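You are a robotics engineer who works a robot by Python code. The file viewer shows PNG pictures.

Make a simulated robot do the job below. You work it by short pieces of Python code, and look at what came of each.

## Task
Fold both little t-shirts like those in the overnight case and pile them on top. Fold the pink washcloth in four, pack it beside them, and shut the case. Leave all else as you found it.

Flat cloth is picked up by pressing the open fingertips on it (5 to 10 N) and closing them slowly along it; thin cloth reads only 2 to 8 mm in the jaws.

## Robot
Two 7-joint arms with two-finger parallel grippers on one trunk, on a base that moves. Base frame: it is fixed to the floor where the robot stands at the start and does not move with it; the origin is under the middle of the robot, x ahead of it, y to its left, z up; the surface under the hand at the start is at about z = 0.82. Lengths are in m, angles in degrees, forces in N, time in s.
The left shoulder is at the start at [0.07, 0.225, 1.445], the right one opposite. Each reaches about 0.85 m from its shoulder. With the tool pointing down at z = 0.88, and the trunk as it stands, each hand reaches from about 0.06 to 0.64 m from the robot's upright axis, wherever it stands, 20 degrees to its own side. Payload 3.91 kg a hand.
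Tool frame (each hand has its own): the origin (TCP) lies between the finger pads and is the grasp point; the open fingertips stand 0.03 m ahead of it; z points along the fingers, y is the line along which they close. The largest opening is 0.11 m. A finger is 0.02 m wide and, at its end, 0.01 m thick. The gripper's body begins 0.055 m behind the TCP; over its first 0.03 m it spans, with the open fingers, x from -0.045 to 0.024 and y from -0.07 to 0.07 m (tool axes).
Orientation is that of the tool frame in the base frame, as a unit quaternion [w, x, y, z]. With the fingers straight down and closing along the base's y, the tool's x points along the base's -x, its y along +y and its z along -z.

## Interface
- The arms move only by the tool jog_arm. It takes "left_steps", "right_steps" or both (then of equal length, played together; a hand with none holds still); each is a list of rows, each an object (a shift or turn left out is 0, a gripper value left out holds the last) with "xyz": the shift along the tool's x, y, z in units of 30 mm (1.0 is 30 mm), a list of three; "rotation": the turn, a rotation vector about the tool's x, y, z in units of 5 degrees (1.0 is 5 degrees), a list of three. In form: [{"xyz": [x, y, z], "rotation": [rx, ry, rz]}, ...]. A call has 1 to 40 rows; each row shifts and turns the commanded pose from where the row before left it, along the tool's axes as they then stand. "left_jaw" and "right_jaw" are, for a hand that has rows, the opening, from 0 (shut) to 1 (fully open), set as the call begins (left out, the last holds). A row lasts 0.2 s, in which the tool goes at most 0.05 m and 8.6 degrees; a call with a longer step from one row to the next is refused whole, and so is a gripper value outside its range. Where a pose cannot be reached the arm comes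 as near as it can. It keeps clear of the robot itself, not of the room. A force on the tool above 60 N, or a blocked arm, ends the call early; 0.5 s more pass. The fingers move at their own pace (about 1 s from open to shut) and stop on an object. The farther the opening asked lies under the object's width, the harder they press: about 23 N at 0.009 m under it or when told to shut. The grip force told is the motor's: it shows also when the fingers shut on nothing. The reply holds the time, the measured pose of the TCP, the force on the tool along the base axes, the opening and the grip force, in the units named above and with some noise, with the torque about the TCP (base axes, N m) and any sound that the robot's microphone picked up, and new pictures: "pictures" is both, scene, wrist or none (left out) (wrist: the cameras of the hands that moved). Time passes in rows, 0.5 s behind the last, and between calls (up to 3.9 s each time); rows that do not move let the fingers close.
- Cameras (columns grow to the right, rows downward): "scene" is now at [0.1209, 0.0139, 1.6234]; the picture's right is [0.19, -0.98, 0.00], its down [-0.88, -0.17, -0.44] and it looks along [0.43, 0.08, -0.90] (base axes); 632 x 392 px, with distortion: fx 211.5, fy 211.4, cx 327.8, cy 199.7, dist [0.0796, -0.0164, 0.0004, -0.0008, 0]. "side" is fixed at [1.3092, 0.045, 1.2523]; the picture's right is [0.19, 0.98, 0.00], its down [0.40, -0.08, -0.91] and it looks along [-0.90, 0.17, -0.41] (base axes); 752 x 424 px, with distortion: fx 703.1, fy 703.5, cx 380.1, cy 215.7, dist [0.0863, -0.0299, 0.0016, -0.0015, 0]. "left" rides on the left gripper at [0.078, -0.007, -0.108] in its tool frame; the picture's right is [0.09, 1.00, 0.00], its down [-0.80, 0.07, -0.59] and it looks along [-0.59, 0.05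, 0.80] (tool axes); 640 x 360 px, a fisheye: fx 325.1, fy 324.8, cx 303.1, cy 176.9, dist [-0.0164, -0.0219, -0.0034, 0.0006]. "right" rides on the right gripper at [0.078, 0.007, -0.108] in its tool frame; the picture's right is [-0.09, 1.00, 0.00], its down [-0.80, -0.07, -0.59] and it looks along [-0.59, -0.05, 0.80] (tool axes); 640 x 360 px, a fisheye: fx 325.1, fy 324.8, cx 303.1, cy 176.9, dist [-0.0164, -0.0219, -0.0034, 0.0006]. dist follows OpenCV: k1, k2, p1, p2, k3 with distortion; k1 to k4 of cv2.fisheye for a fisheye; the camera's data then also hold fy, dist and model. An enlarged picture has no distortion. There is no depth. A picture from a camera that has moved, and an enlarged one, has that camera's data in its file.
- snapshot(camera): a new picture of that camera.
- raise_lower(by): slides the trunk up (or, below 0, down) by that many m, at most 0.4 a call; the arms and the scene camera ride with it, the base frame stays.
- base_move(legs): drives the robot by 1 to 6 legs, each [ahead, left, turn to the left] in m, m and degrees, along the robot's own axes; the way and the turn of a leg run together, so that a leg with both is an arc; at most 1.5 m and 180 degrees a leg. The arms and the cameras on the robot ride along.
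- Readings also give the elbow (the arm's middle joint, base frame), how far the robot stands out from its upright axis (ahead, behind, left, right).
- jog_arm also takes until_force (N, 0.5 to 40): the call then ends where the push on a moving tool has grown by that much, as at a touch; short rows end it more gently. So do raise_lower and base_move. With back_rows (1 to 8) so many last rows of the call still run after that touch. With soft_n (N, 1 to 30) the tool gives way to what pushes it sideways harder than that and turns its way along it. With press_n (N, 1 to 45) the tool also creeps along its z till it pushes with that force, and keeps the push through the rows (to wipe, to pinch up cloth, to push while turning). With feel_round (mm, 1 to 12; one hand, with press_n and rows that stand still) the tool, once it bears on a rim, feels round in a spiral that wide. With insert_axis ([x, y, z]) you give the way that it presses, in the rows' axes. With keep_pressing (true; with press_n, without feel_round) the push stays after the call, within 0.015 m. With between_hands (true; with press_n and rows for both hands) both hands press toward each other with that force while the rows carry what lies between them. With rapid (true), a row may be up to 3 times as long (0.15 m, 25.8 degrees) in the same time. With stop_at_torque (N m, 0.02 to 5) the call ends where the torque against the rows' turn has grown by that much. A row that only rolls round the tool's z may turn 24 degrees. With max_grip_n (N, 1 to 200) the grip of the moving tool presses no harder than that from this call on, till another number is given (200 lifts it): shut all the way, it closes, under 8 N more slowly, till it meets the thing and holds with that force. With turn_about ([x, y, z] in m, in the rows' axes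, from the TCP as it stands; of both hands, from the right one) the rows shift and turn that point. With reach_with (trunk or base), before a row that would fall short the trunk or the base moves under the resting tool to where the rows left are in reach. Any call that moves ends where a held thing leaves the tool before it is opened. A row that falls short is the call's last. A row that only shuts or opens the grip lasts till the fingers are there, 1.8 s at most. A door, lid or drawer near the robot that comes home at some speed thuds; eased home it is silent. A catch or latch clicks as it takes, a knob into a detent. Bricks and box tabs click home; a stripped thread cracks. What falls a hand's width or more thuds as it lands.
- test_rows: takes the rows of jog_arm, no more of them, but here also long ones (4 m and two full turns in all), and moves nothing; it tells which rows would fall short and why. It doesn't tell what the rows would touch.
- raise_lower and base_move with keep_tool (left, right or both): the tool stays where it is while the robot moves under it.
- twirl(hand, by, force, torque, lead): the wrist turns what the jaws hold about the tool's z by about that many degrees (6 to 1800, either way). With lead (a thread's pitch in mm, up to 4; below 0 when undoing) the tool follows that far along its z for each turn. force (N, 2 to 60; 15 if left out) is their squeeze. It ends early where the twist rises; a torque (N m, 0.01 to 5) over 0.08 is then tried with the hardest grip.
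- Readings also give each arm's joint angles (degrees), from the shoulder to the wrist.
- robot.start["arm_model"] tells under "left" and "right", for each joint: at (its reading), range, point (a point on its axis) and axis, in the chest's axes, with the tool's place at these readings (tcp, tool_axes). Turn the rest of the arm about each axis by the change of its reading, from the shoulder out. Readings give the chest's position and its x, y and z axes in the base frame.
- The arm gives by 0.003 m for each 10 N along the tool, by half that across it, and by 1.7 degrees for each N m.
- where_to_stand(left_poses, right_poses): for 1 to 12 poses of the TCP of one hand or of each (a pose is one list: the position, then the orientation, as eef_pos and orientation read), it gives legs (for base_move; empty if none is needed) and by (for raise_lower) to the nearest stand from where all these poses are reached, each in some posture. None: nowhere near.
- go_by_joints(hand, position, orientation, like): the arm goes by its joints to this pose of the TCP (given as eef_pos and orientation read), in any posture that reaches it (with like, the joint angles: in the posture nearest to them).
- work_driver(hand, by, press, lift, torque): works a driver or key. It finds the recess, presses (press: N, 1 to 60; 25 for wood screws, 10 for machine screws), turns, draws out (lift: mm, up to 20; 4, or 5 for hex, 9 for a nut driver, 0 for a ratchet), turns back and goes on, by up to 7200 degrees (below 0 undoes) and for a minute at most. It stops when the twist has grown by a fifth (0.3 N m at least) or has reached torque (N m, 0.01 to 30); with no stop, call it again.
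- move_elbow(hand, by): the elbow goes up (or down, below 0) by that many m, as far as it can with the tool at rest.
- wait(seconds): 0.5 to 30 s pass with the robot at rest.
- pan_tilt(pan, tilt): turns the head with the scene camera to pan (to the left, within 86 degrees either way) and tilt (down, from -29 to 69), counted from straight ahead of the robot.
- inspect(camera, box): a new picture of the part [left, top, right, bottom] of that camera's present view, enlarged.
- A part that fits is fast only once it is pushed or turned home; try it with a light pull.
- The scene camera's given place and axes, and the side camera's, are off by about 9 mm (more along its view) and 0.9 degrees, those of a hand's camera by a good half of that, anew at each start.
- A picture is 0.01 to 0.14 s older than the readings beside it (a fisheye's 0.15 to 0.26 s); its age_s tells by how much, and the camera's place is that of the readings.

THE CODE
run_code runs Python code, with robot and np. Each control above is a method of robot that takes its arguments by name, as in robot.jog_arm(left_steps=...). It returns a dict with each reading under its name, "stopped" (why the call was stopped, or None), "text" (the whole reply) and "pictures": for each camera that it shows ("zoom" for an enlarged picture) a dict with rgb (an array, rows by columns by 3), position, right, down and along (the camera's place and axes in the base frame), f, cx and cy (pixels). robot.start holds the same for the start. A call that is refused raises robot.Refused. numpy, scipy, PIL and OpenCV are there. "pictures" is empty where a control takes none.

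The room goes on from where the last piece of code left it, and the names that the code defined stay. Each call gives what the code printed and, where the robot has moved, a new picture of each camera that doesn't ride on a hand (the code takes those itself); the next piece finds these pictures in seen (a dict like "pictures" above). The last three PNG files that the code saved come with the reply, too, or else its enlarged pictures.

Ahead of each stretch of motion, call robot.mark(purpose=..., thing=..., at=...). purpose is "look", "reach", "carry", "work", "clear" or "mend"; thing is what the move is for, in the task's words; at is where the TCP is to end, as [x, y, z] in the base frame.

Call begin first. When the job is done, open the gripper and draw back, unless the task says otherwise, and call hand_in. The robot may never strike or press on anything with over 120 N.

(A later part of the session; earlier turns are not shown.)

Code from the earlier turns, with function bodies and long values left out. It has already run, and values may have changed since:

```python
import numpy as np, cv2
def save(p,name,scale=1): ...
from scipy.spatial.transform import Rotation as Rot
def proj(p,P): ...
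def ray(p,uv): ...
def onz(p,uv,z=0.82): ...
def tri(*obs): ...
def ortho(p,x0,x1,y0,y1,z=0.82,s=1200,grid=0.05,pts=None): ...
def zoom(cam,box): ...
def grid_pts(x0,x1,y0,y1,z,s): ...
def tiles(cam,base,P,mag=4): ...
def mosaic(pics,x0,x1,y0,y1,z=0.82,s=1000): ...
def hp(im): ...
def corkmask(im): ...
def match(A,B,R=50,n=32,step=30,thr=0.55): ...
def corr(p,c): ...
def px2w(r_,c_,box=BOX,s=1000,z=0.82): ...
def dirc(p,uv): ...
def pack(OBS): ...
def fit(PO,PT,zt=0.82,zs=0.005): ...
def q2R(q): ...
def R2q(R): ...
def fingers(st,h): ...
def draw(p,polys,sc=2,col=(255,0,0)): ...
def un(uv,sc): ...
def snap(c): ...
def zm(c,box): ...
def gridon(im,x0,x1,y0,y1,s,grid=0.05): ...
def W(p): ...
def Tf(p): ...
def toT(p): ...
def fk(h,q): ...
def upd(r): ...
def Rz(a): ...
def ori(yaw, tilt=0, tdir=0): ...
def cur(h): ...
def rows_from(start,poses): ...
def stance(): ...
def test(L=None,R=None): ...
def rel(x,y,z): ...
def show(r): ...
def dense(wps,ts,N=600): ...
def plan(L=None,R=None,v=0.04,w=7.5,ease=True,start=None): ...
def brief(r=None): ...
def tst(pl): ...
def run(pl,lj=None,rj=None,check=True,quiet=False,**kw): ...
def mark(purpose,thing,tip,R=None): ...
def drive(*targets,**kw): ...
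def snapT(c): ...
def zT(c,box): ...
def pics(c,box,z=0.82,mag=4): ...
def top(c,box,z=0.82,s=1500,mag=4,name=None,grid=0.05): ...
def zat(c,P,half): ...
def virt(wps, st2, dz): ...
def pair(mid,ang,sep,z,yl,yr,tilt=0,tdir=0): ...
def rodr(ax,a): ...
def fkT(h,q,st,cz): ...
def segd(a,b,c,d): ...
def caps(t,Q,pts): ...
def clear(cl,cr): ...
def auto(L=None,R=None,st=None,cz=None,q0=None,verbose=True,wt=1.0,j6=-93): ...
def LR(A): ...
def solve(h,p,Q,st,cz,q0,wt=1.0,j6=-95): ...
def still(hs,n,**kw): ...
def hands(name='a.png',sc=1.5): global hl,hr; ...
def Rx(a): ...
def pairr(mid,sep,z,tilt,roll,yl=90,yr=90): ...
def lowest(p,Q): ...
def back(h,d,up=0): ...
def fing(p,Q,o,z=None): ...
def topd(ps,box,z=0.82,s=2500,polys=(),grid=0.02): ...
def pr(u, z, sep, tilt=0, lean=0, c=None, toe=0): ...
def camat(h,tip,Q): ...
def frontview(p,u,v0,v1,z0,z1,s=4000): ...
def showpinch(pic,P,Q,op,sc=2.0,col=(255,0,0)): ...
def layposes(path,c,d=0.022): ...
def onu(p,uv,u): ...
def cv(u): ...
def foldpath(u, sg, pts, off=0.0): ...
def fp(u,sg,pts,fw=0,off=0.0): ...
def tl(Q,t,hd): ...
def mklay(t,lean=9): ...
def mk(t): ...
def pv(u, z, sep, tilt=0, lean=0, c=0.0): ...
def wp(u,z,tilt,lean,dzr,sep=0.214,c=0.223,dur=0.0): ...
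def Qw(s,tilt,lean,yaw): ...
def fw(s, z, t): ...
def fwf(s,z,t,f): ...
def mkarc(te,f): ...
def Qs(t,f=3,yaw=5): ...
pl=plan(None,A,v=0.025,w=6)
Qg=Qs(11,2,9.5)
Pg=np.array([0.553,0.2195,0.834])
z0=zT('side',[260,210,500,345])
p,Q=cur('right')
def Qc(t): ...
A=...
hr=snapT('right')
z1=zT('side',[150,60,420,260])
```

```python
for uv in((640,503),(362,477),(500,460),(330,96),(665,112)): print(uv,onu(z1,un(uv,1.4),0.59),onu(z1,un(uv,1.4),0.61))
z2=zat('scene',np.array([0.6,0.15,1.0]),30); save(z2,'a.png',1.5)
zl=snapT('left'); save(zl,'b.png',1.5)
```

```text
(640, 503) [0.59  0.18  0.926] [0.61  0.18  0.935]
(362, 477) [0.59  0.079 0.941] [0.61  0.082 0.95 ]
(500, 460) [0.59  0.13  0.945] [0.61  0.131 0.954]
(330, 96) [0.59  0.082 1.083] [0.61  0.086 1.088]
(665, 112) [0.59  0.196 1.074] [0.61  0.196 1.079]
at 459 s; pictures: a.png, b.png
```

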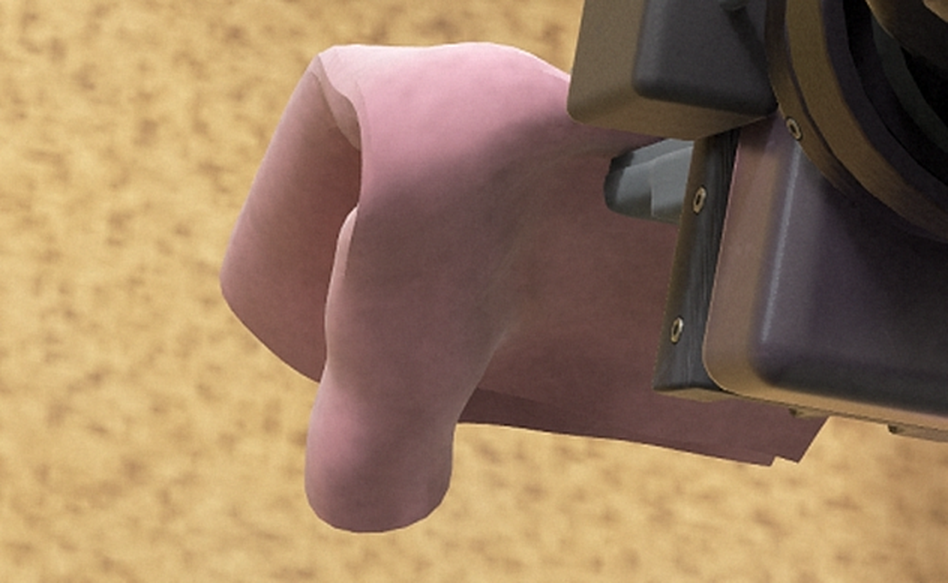

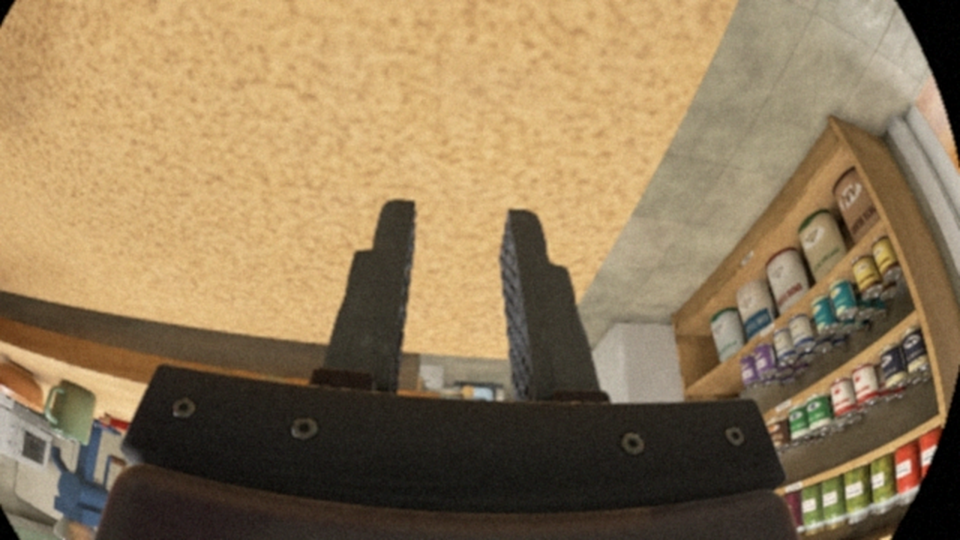

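```python
mark('carry','pink washcloth',np.array([0.655,-0.353,0.975]),Qc(14))
run(plan(None,[(np.array([0.60,0.139,1.095]),Qc(27))],v=0.02),quiet=True)
drive((0.158,-0.182,0))
A=[(np.array([0.652,-0.353,0.972]),Qc(16))]
B=[(np.array([0.675,-0.353,0.945]),Qc(8)),(np.array([0.715,-0.353,0.905]),Qc(0)),(np.array([0.745,-0.353,0.858]),Qc(-8)),(np.array([0.75,-0.353,0.84]),Qc(-10))]
print(tst(plan(None,A+B,v=0.018,w=4)))
run(plan(None,A,v=0.022,w=4))
hr=snapT('right'); save(hr,'a.png',1.5)
z2=zat('scene',np.array([0.68,-0.33,0.88]),36); save(z2,'b.png',1.5)
```

```text
left tip [0.564 0.158 0.95 ] F [-0.3  0.7  1.2] open 0.0274 grip 0.1 q [ 24  81 -59 116 -40 -30 108] elb [0.265 0.335 1.358]
right tip [ 0.658 -0.358  1.095] F [-1.3  2.3  0.6] open 0.0091 grip 18.2 q [ 84  52 -92 119 -73 -32  63] elb [ 0.429 -0.632  1.388]
stance [ 0.158 -0.186 -0.3  ] chest z 1.4107 t 464.4
right hand would fall short: row 17, 18 (row 17: joint 3 at its end (1 is at the shoulder); short by 0.015 m and 2.0 degrees; another posture of the arm reaches the last pose; with reach_with the robot looks for a place from which the rows are in reach)
  > right joints allow a turn about the tool's z of: [130.0, -240.0]
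left tip [0.564 0.159 0.95 ] F [0.3 1.4 0.9] open 0.0274 grip 0.0 q [ 24  81 -59 116 -40 -30 108] elb [0.265 0.335 1.358]
right tip [ 0.651 -0.352  0.972] F [-1.   0.9  0.9] open 0.0091 grip 18.7 q [ 74  44 -98 102 -62 -29  52] elb [ 0.448 -0.603  1.343]
stance [ 0.158 -0.186 -0.3  ] chest z 1.4106 t 466.4
at 468 s; pictures: scene, side, a.png, b.png
```

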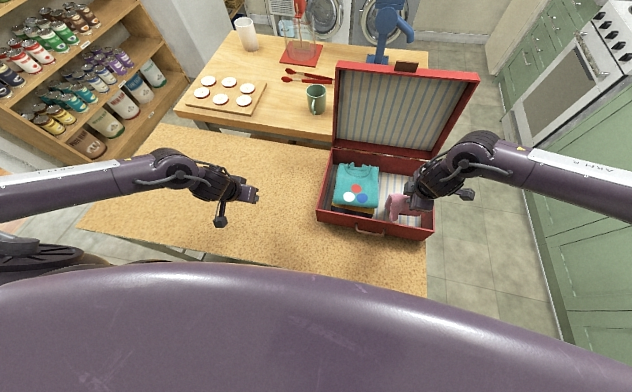

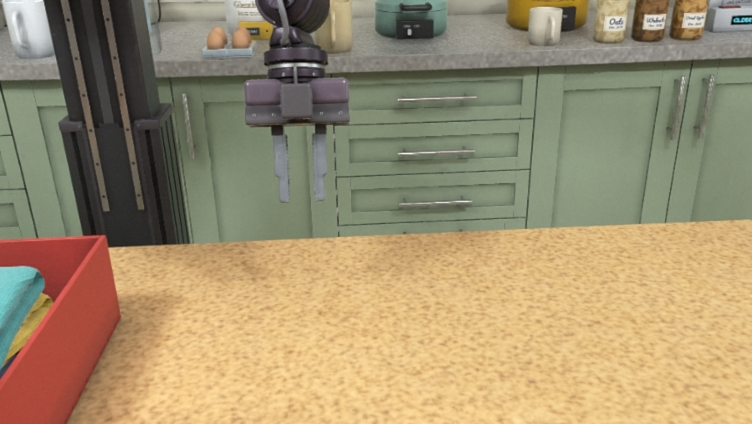

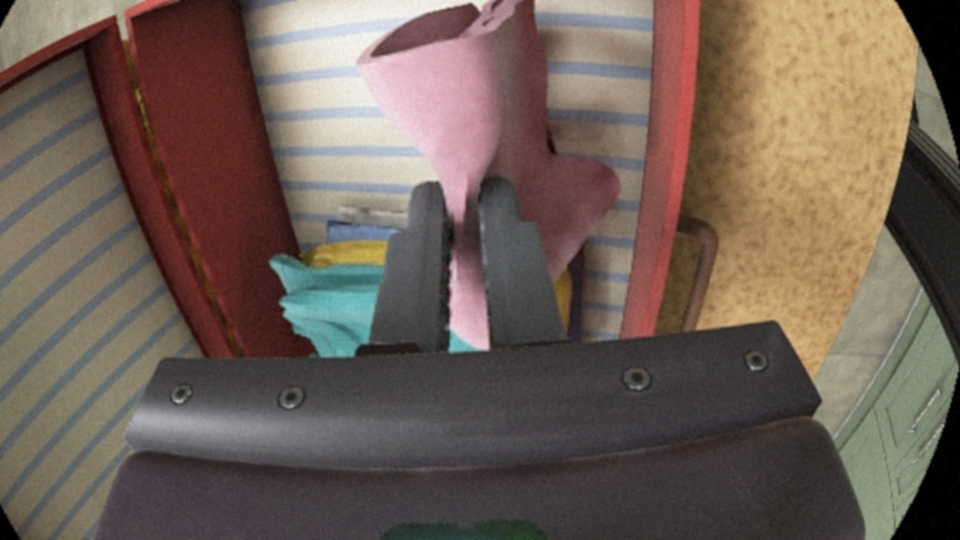

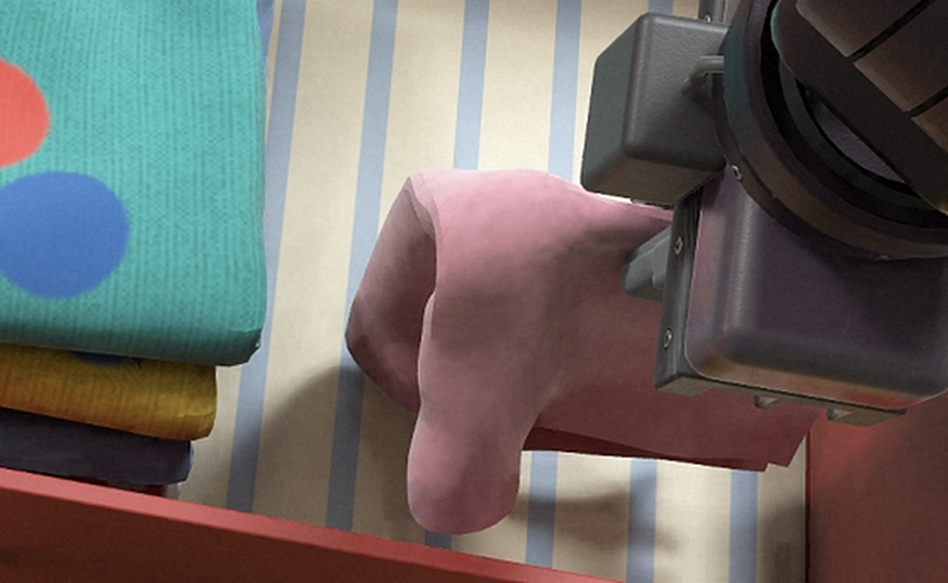

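```python
def mkB(te): return [(np.array([0.66,-0.353,0.956]),Qc(8)),(np.array([0.69,-0.353,0.94]),Qc(2)),(np.array([0.725,-0.353,0.905]),Qc(te*0.5)),(np.array([0.748,-0.353,0.862]),Qc(te*0.9)),(np.array([0.755,-0.353,0.84]),Qc(te))]
for te in (-10,-6,-3):
  for dz in (0,-0.05,-0.08):
    A=[cur('right')]+mkB(te)
    print(te,dz,tst(plan(None,virt(A,stance(),dz),v=0.018,w=4))[:110])
for z in (0.835,0.85): print(onz(z2,un((350,345),1.5),z),onz(z2,un((530,450),1.5),z),onz(z2,un((765,470),1.5),z))
```

```text
-10 0 right hand would fall short: row 13 (row 13: the arm is stretched; short by 0.007 m and 0.0 degrees; the last 
-10 -0.05 right hand would fall short: row 14, 15 (row 14: joint 3 at its end (1 is at the shoulder); short by 0.006 m a
-10 -0.08 every row is in reach
-6 0 every row is in reach
-6 -0.05 every row is in reach
-6 -0.08 every row is in reach
-3 0 every row is in reach
-3 -0.05 every row is in reach
-3 -0.08 every row is in reach
[ 0.678 -0.304  0.835] [ 0.654 -0.358  0.835] [ 0.661 -0.426  0.835]
[ 0.671 -0.301  0.85 ] [ 0.647 -0.355  0.85 ] [ 0.654 -0.421  0.85 ]
at 468 s; pictures: scene, side
```

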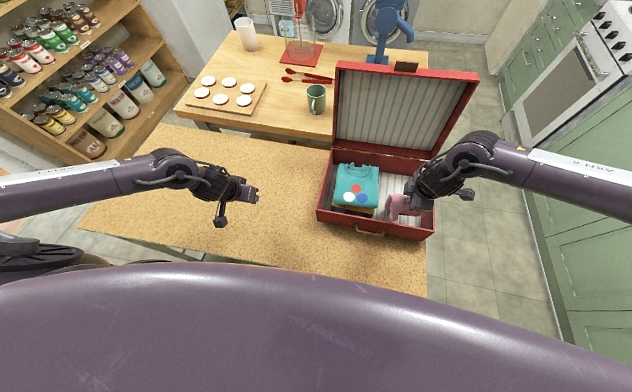

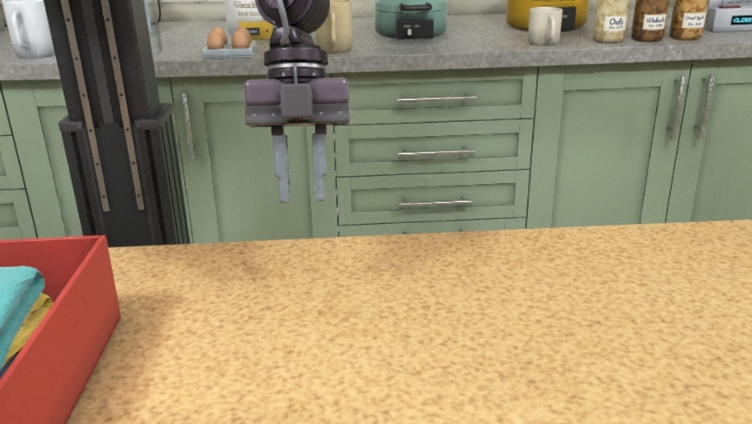

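```python
vv=-0.348
B=[(np.array([0.658,vv,0.956]),Qc(8)),(np.array([0.688,vv,0.94]),Qc(2)),(np.array([0.722,vv,0.905]),Qc(-3)),(np.array([0.745,vv,0.865]),Qc(-5.5))]
mark('carry','pink washcloth',np.array([0.752,vv,0.84]),Qc(-6))
run(plan(None,B,v=0.016,w=4))
hr=snapT('right'); save(hr,'a.png',1.5)
ps,im=top('scene',(0.58,0.86,-0.47,-0.22),z=0.84,s=2800,name='b.png')
```

```text
> right joints allow a turn about the tool's z of: [130.0, -220.0]
left tip [0.564 0.158 0.95 ] F [-1.   0.1  0.1] open 0.0274 grip 0.1 q [ 24  81 -59 117 -40 -30 108] elb [0.265 0.335 1.358]
right tip [ 0.749 -0.347  0.864] F [-1.5  0.   1.4] open 0.0091 grip 18.3 q [  68   -5 -137   13  -56   37   37] elb [ 0.498 -0.367  1.283]
stance [ 0.158 -0.186 -0.3  ] chest z 1.4105 t 471.1
at 471 s; pictures: scene, side, a.png, b.png
```

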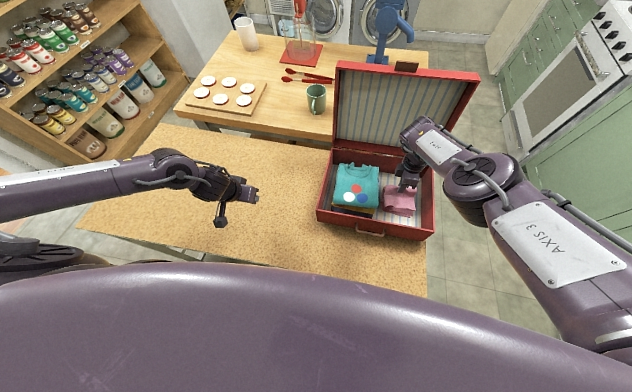

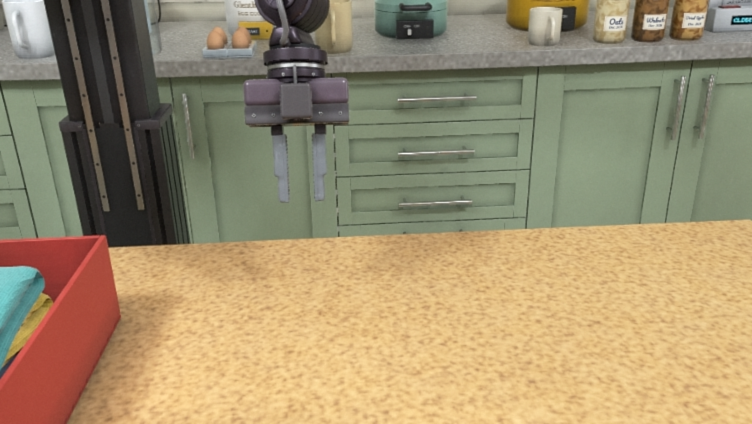

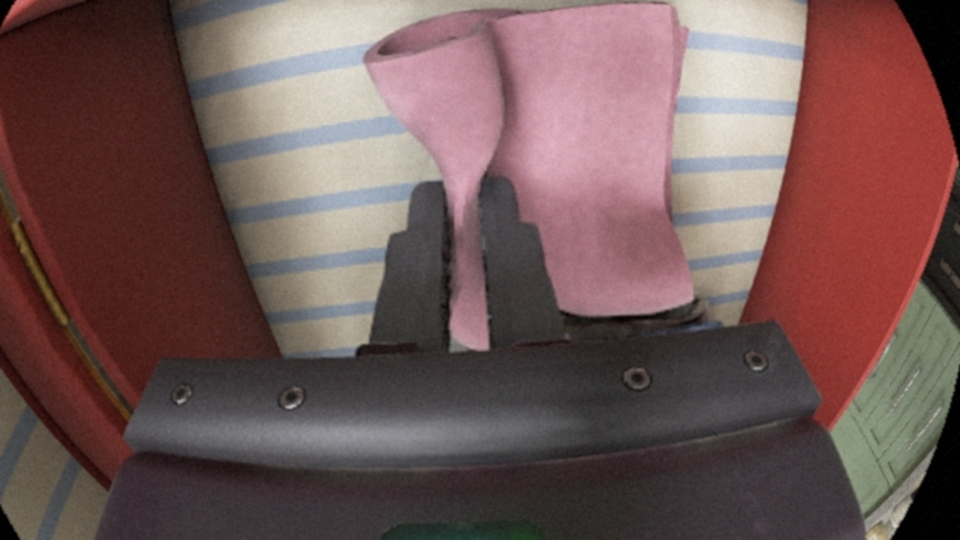

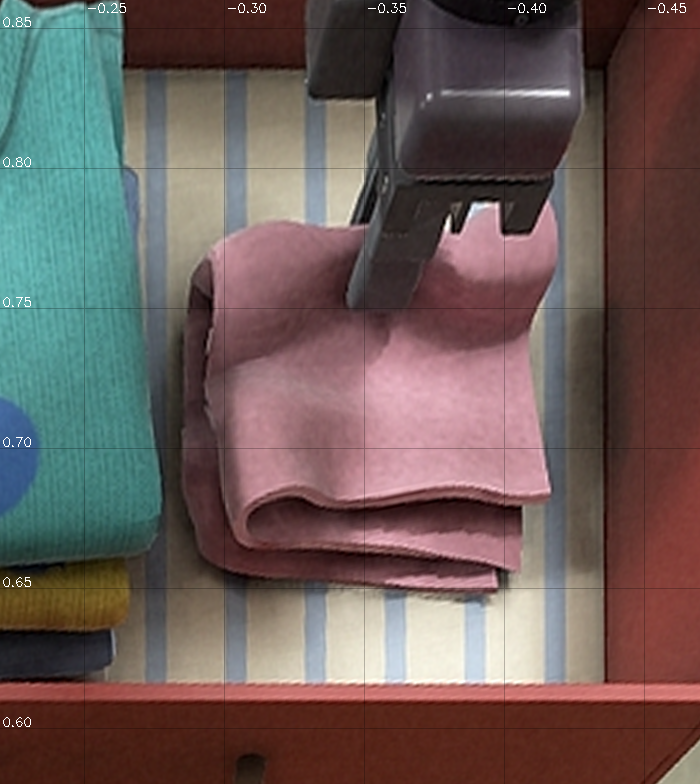

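```python
r=upd(robot.raise_lower(by=-0.024)); brief(r)
mark('clear','pink washcloth',np.array([0.735,vv,0.91]),Qc(4))
still(['right'],3,right_jaw=0.45)
A=[(np.array([0.75,vv,0.875]),Qc(-2)),(np.array([0.735,vv,0.91]),Qc(4))]
pl=plan(None,A,v=0.018,w=4); print(tst(pl)); run(pl)
hr=snapT('right'); save(hr,'a.png',1.5)
ps,im=top('scene',(0.58,0.86,-0.47,-0.22),z=0.84,s=2800,name='b.png')
```

```text
left tip [0.565 0.159 0.927] F [0.5 0.5 0.1] open 0.0274 grip 0.1 q [ 23  81 -58 116 -41 -30 108] elb [0.265 0.335 1.334]
right tip [ 0.749 -0.347  0.841] F [1.7 0.3 6.1] open 0.0091 grip 18.8 q [  67   -6 -138   12  -56   38   37] elb [ 0.498 -0.367  1.259]
stance [ 0.158 -0.186 -0.3  ] chest z 1.3874 t 472.1
  > right joints allow a turn about the tool's z of: [130.0, -220.0]
left tip [0.564 0.159 0.926] F [-0.8 -0.5  0.4] open 0.0274 grip 0.0 q [ 23  81 -59 116 -40 -30 108] elb [0.265 0.335 1.335]
right tip [ 0.748 -0.347  0.84 ] F [0.6 0.3 3. ] open 0.049 grip 0.1 q [  67   -6 -138   12  -57   38   37] elb [ 0.498 -0.366  1.259]
stance [ 0.158 -0.186 -0.3  ] chest z 1.3875 t 473.6
every row is in reach
  > right joints allow a turn about the tool's z of: [150.0, -240.0]
left tip [0.564 0.159 0.926] F [-1.7  0.5  0.1] open 0.0274 grip 0.1 q [ 23  81 -58 116 -40 -30 108] elb [0.265 0.335 1.334]
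right tip [ 0.733 -0.348  0.912] F [ 0.3  0.1 -0.3] open 0.0494 grip 0.1 q [  78   24 -106   64  -63   -4   41] elb [ 0.503 -0.513  1.322]
stance [ 0.158 -0.186 -0.3  ] chest z 1.3872 t 475.3
at 475 s; pictures: scene, side, a.png, b.png
```

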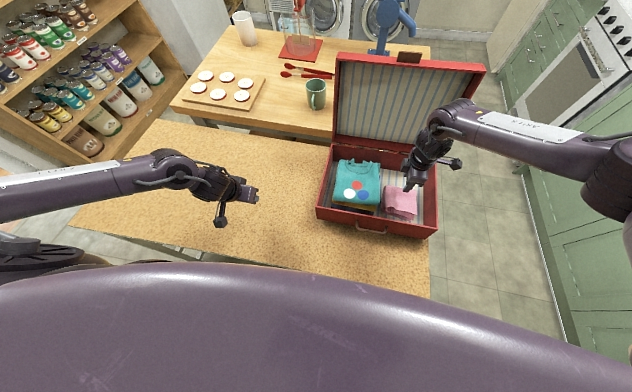

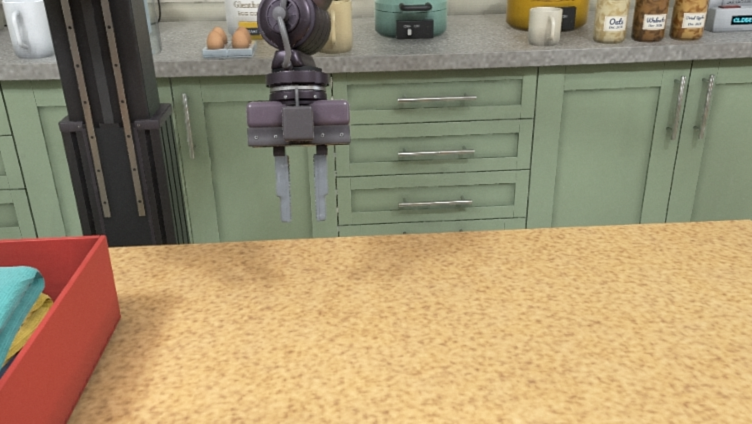

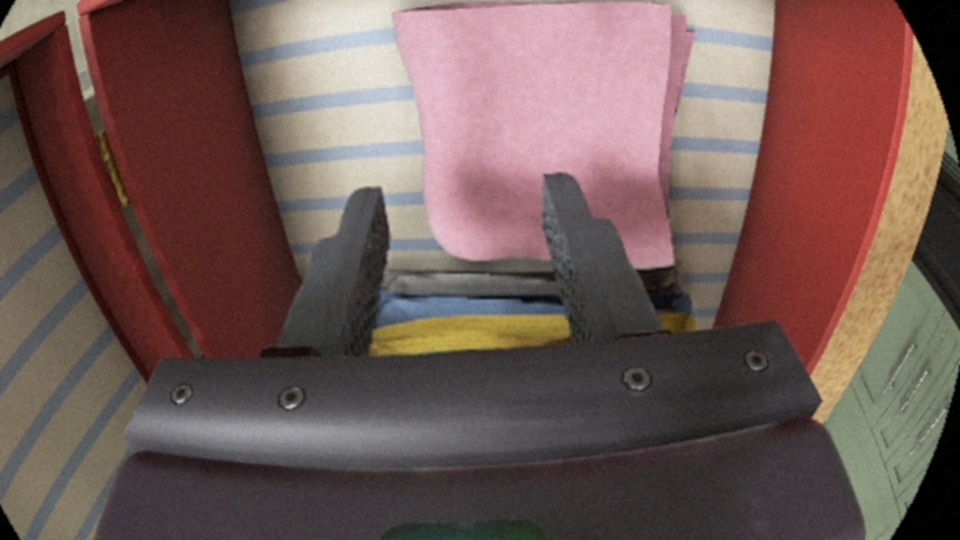

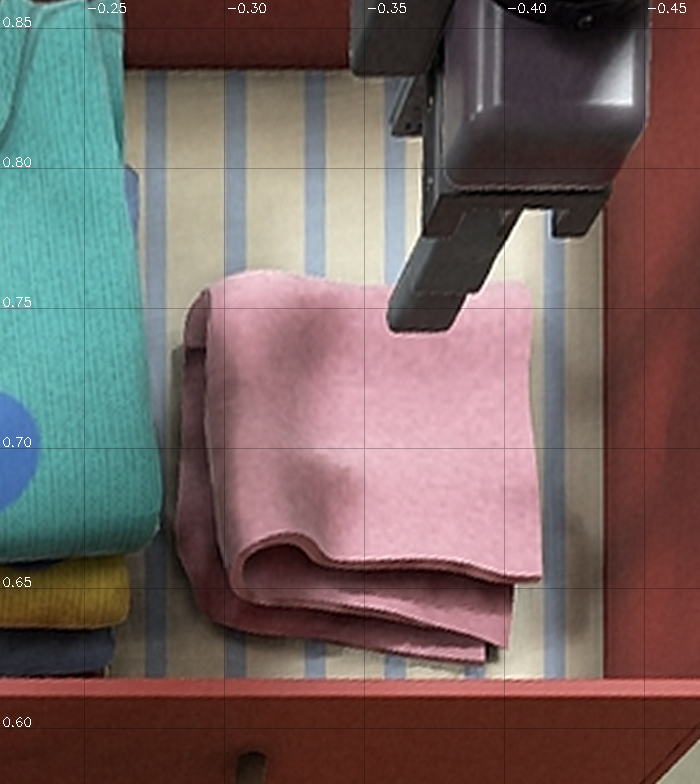

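```python
z2=zat('scene',np.array([0.685,-0.345,0.84]),21); save(z2,'a.png',1.8)
z3=zT('right',[250,0,480,215]); save(z3,'b.png',1.5)
print('top corner',tri((hr,un((670,5),1.5)),(z2,proj(z2,np.array([0.653,-0.413,0.84])))))
```

```text
Traceback (most recent call last):
  File "code165", line 3, in <module>
    print('top corner',tri((hr,un((670,5),1.5)),(z2,proj(z2,np.array([0.653,-0.413,0.84])))))
                       ~~~^^^^^^^^^^^^^^^^^^^^^^^^^^^^^^^^^^^^^^^^^^^^^^^^^^^^^^^^^^^^^^^^^^
  File "code3", line 40, in tri
    d=ray(p,uv); M=np.eye(3)-np.outer(d,d); A+=M; b+=M@p['position']
  File "code3", line 21, in ray
    u=(uv[0]-p['cx'])/fx; v=(uv[1]-p['cy'])/fy
                             ~~^^^
IndexError: index 1 is out of bounds for axis 0 with size 1
at 475 s; pictures: a.png, b.png
```

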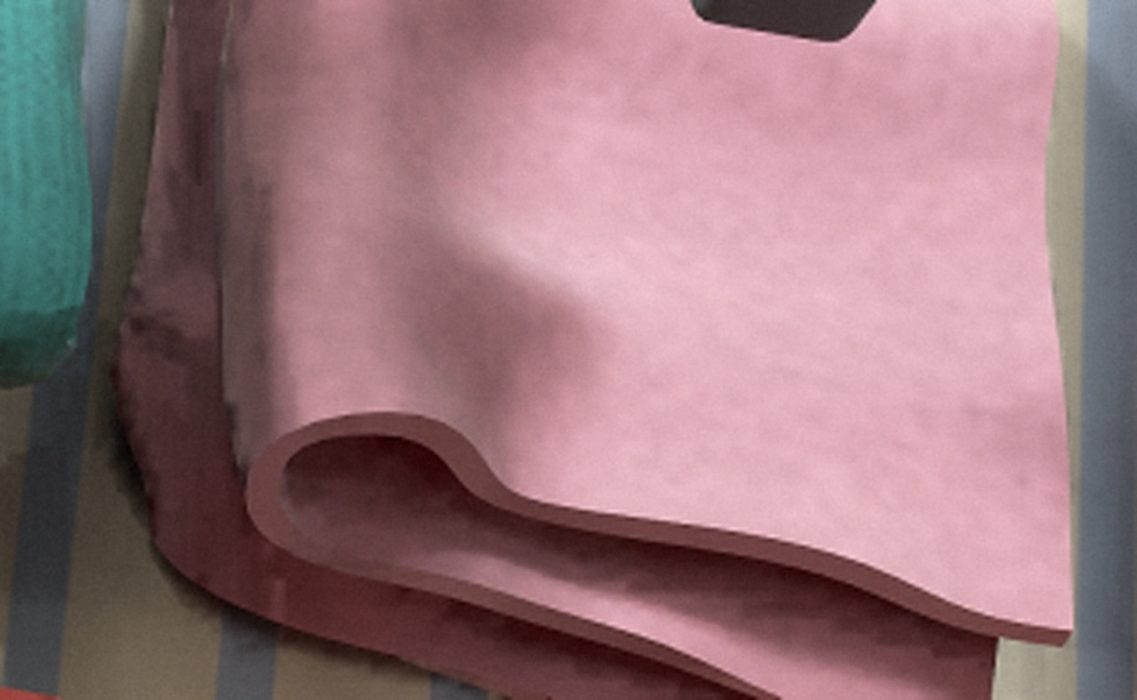

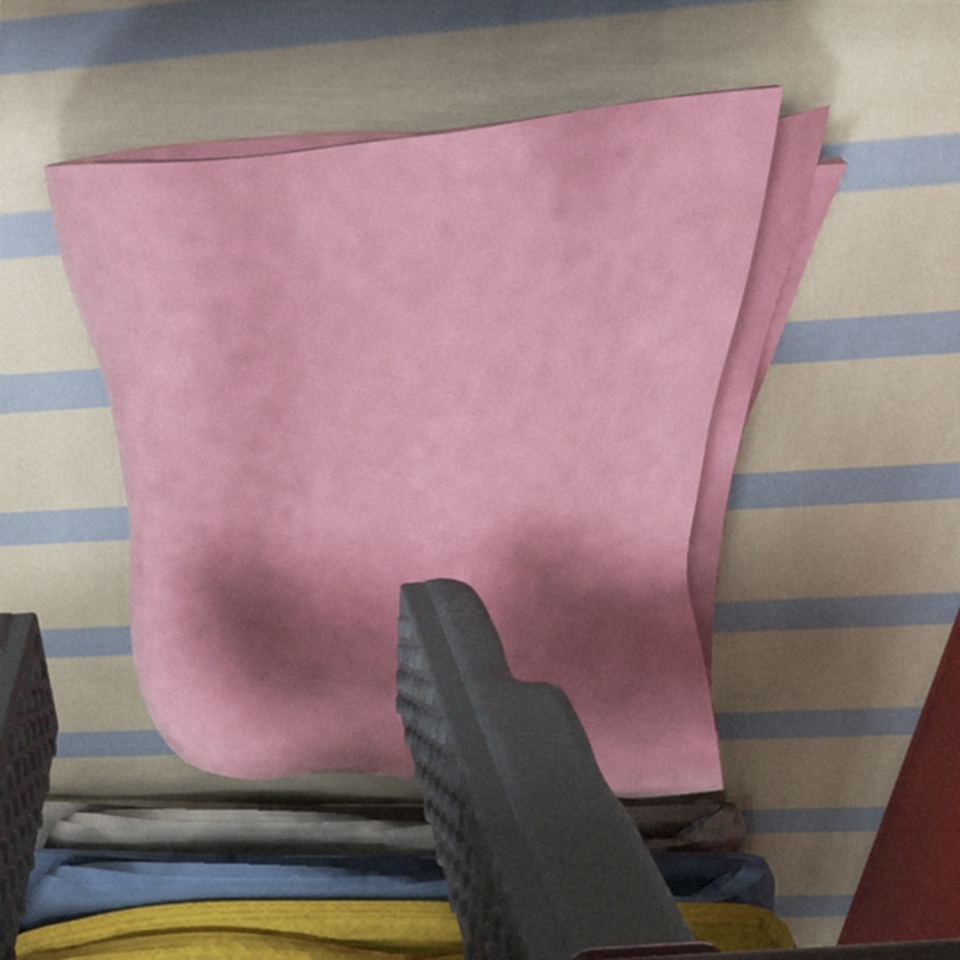

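```python
z2=zat('scene',np.array([0.645,-0.315,0.835]),13); 
im=np.clip((z2['rgb'].astype(float)/255)**0.6*255,0,255).astype(np.uint8); save(im,'a.png',1.8)
z4=zat('scene',np.array([0.64,-0.375,0.835]),13)
im=np.clip((z4['rgb'].astype(float)/255)**0.6*255,0,255).astype(np.uint8); save(im,'b.png',1.8)
```

```text
at 475 s; pictures: a.png, b.png
```

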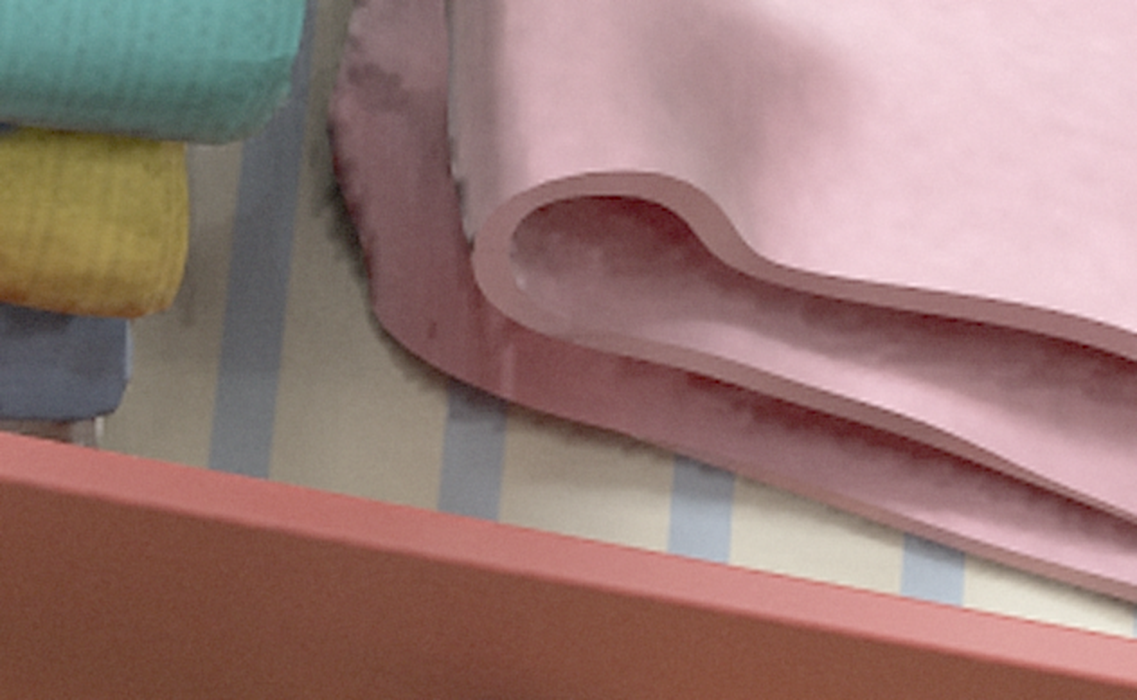

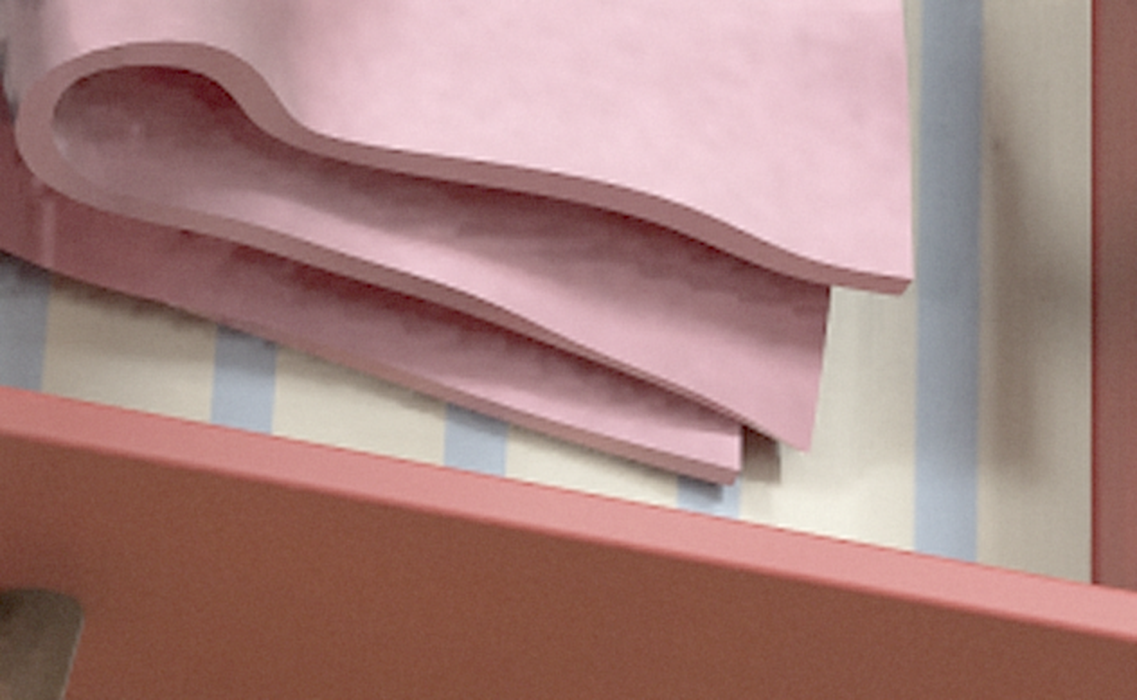

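```python
print('layer1 corner',tri((z4,un((910,280),1.8)),(z3,un((780,87),1.5))))
print('layer2 corner',tri((z4,un((808,450),1.8)),(z3,un((828,107),1.5))))
print('layer3 corner',tri((z4,un((740,472),1.8)),(z3,un((843,162),1.5))))
print('loop top',tri((z2,un((600,172),1.8)),(z3,un((718,760),1.5))))
for z in (0.826,0.835): print(z,'round corner',onz(z2,un((335,110),1.8),z),onz(z2,un((380,320),1.8),z),onz(z2,un((510,400),1.8),z))
z5=zat('scene',np.array([0.74,-0.31,0.84]),14); im=np.clip((z5['rgb'].astype(float)/255)**0.6*255,0,255).astype(np.uint8); save(im,'a.png',1.6)
for z in (0.84,0.85): print(z,'spine',onz(z3,un((48,166),1.5),z),onz(z3,un((128,520),1.5),z),onz(z3,un((170,745),1.5),z))
```

```text
layer1 corner (array([ 0.647, -0.408,  0.853]), [0.001, 0.001])
layer2 corner (array([ 0.632, -0.403,  0.833]), [0.0011, 0.0011])
layer3 corner (array([ 0.627, -0.394,  0.833]), [0.0012, 0.0012])
loop top (array([ 0.646, -0.307,  0.884]), [0.0014, 0.0014])
0.826 round corner [ 0.678 -0.285  0.826] [ 0.649 -0.294  0.826] [ 0.641 -0.311  0.826]
0.835 round corner [ 0.673 -0.284  0.835] [ 0.644 -0.292  0.835] [ 0.637 -0.309  0.835]
0.84 spine [ 0.762 -0.404  0.84 ] [ 0.757 -0.34   0.84 ] [ 0.754 -0.284  0.84 ]
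0.85 spine [ 0.76  -0.405  0.85 ] [ 0.755 -0.344  0.85 ] [ 0.752 -0.291  0.85 ]
at 475 s; pictures: a.png
```

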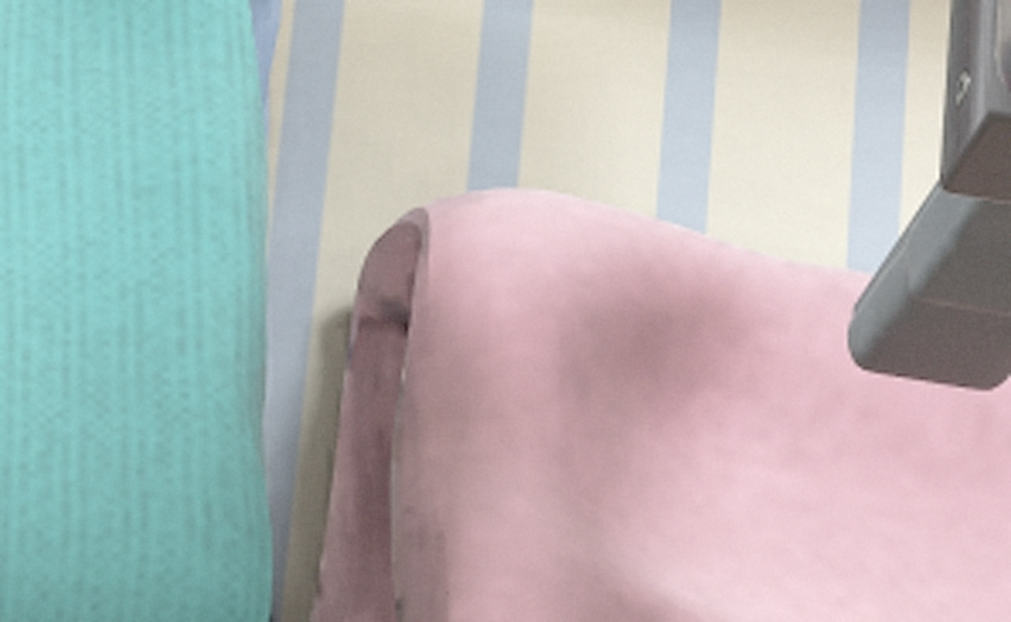

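```python
v2=-0.337
A=[(np.array([0.742,v2,0.875]),Qc(-7)),(np.array([0.741,v2,0.84]),Qc(-10))]
B=[(np.array([0.752,v2,0.856]),Qc(-7)),(np.array([0.768,v2-0.004,0.853]),Qc(-5)),(np.array([0.777,v2-0.006,0.843]),Qc(-4))]
for dz in (-0.05,-0.075,-0.1):
    print(dz,tst(plan(None,virt([cur('right')]+A+B,stance(),dz),v=0.015,w=4))[:120])
ztab=zT('scene',[385,40,435,72]); save(ztab,'a.png',1.4)
```

```text
-0.05 every row is in reach
-0.075 every row is in reach
-0.1 every row is in reach
at 475 s; pictures: scene, side, a.png
```

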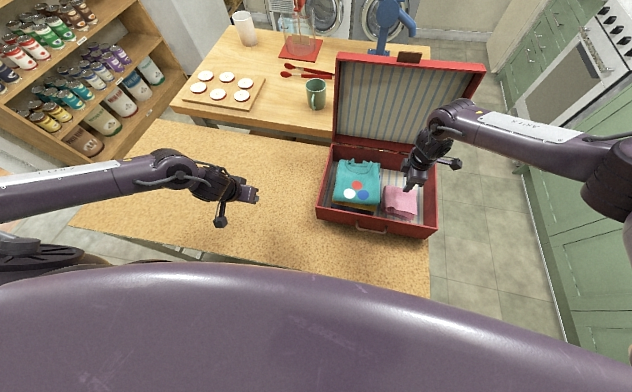

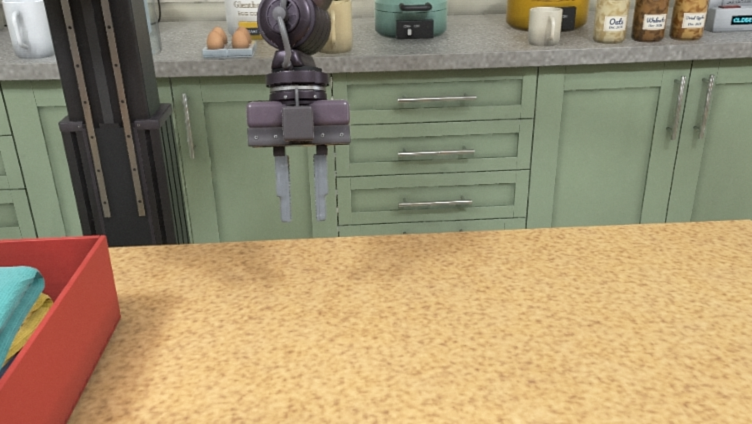

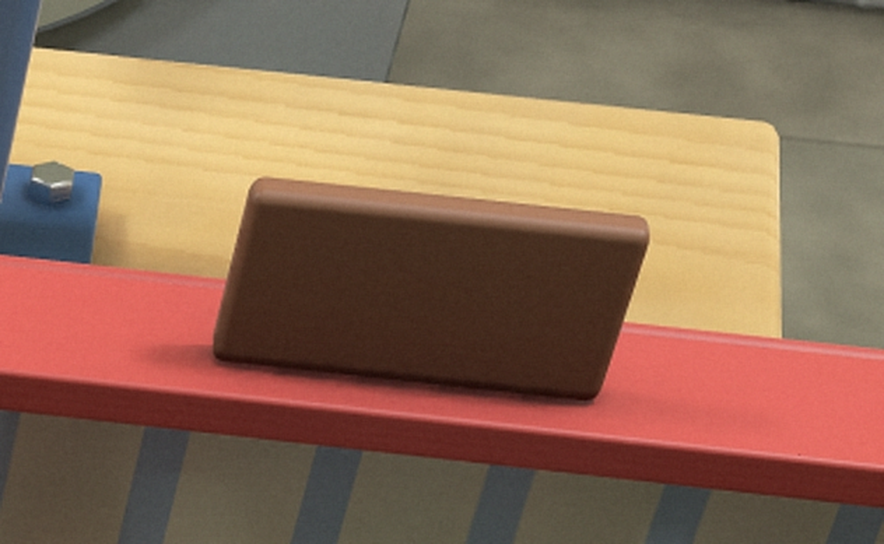

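```python
mark('mend','pink washcloth',A[-1][0],A[-1][1])
r=upd(robot.raise_lower(by=-0.045,keep_tool='both')); brief(r)
print(tst(plan(None,A+B,v=0.015,w=4)))
run(plan(None,A,v=0.018,w=4),rj=0.42,quiet=True)
still(['right'],6,press_n=7)
hr=snapT('right'); save(hr,'b.png',1.2)
still(['right'],7,press_n=7,right_jaw=0,max_grip_n=25)
mark('mend','pink washcloth',B[-1][0],B[-1][1])
run(plan(None,B[:2],v=0.01,w=3))
hr=snapT('right'); save(hr,'c.png',1.2)
z2=zat('scene',np.array([0.70,-0.345,0.84]),26); im=np.clip((z2['rgb'].astype(float)/255)**0.7*255,0,255).astype(np.uint8); save(im,'a.png',1.8)
```

```text
left tip [0.564 0.158 0.926] F [-1.8 -0.8 -1.2] open 0.0274 grip 0.1 q [ 26  86 -55 122 -48 -28 114] elb [0.258 0.339 1.312]
right tip [ 0.733 -0.348  0.912] F [-0.5  0.1 -0.7] open 0.0494 grip 0.1 q [  82   26 -104   70  -68   -4   44] elb [ 0.503 -0.525  1.299]
stance [ 0.158 -0.186 -0.3  ] chest z 1.3417 t 476.7
every row is in reach
  > right joints allow a turn about the tool's z of: [130.0, -220.0]
left tip [0.564 0.159 0.926] F [-1.7 -0.6 -0.1] open 0.0274 grip 0.0 q [ 26  86 -55 122 -48 -28 114] elb [0.258 0.339 1.312]
right tip [ 0.743 -0.337  0.836] F [0.8 1.4 5.8] open 0.0464 grip 0.0 q [  72   -6 -139   15  -64   43   35] elb [ 0.507 -0.362  1.238]
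stance [ 0.158 -0.186 -0.3  ] chest z 1.3426 t 479.9
  > right joints allow a turn about the tool's z of: [140.0, -220.0]
left tip [0.564 0.159 0.926] F [-1.9  0.3  0.8] open 0.0274 grip 0.1 q [ 26  85 -55 122 -48 -28 114] elb [0.259 0.34  1.311]
right tip [ 0.742 -0.338  0.84 ] F [-1.9  0.2  9.6] open 0.0091 grip 22.1 q [  73   -7 -141   15  -63   45   37] elb [ 0.508 -0.362  1.239]
stance [ 0.158 -0.186 -0.3  ] chest z 1.3426 t 482.4
  > right joints allow a turn about the tool's z of: [140.0, -220.0]
left tip [0.564 0.158 0.926] F [-1.3  0.8  0.7] open 0.0274 grip 0.1 q [ 26  86 -55 122 -48 -28 114] elb [0.258 0.339 1.313]
right tip [ 0.769 -0.34   0.851] F [-2.  -0.3  1.8] open 0.0087 grip 21.2 q [  75   -2 -128   19  -64   30   32] elb [ 0.515 -0.382  1.254]
stance [ 0.158 -0.186 -0.3  ] chest z 1.3429 t 483.9
at 484 s; pictures: scene, side, b.png, c.png, a.png
```

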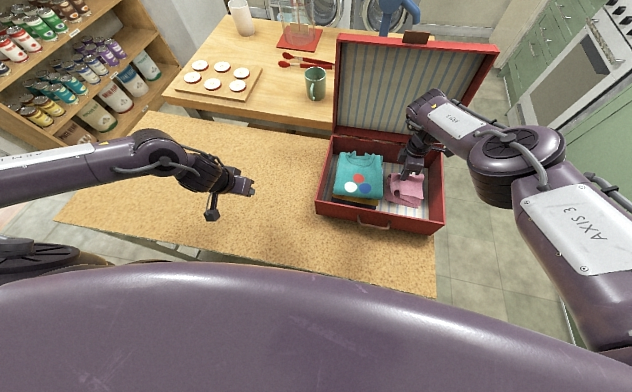

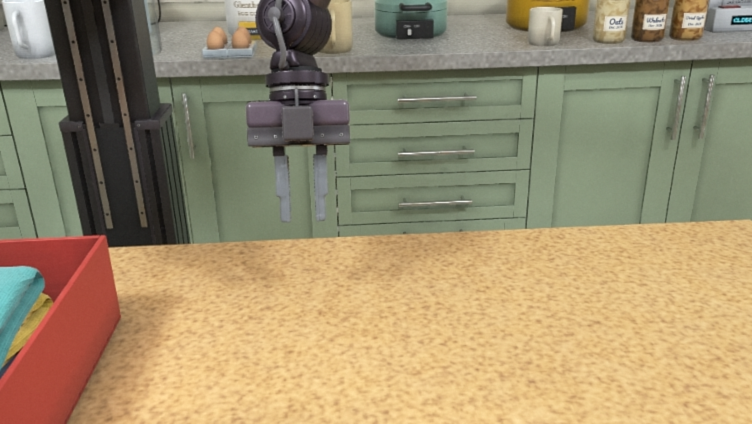

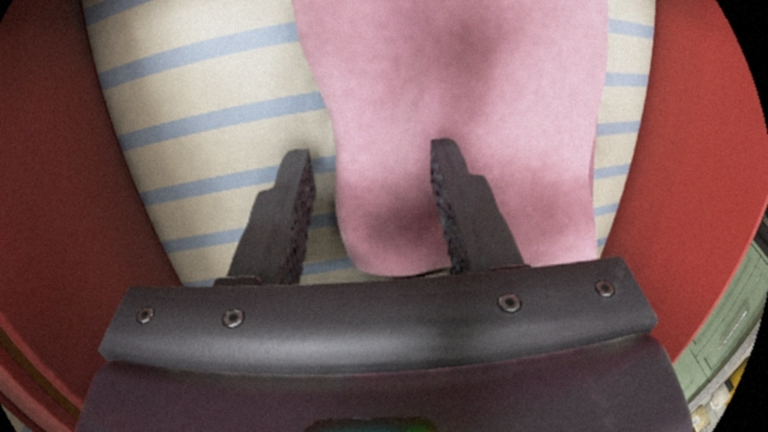

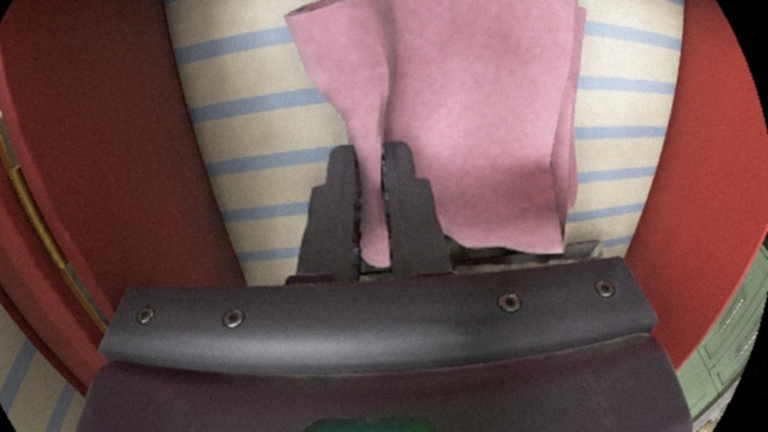

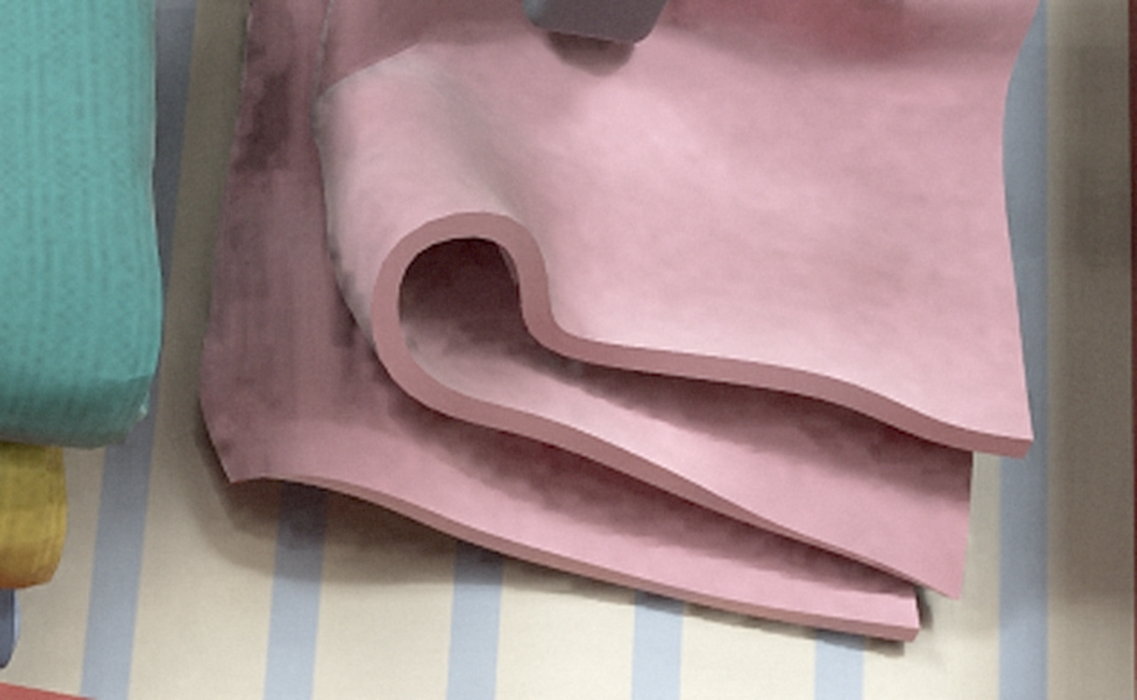

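```python
run(plan(None,[(np.array([0.776,-0.342,0.844]),Qc(-4))],v=0.006,w=3),quiet=True)
still(['right'],3,right_jaw=0.5)
A=[(np.array([0.775,-0.342,0.875]),Qc(-1)),(np.array([0.735,-0.325,0.905]),Qc(1))]
mark('work','pink washcloth',np.array([0.72,-0.312,0.845]),Qc(0))
pl=plan(None,A,v=0.018,w=4); print(tst(pl)); run(pl)
hr=snapT('right'); save(hr,'c.png',1.4)
z2=zat('scene',np.array([0.70,-0.345,0.84]),26); im=np.clip((z2['rgb'].astype(float)/255)**0.7*255,0,255).astype(np.uint8); save(im,'a.png',1.8)
```

```text
> right joints allow a turn about the tool's z of: [130.0, -220.0]
left tip [0.564 0.159 0.926] F [-1.8  1.   0.8] open 0.0274 grip 0.1 q [ 26  86 -55 122 -48 -28 114] elb [0.258 0.339 1.313]
right tip [ 0.776 -0.342  0.844] F [-0.7 -0.3  1.9] open 0.0551 grip 0.1 q [  74   -5 -138   16  -59   39   38] elb [ 0.511 -0.369  1.245]
stance [ 0.158 -0.186 -0.3  ] chest z 1.3435 t 486.9
every row is in reach
  > right joints allow a turn about the tool's z of: [140.0, -240.0]
left tip [0.564 0.159 0.926] F [-1.3  0.7 -0.5] open 0.0274 grip 0.0 q [ 26  86 -55 122 -48 -28 114] elb [0.258 0.339 1.313]
right tip [ 0.733 -0.325  0.906] F [ 0.5 -0.7  0.8] open 0.0551 grip 0.0 q [  83   20 -108   64  -68    2   45] elb [ 0.514 -0.494  1.303]
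stance [ 0.158 -0.186 -0.3  ] chest z 1.3435 t 488.5
at 488 s; pictures: scene, side, c.png, a.png
```

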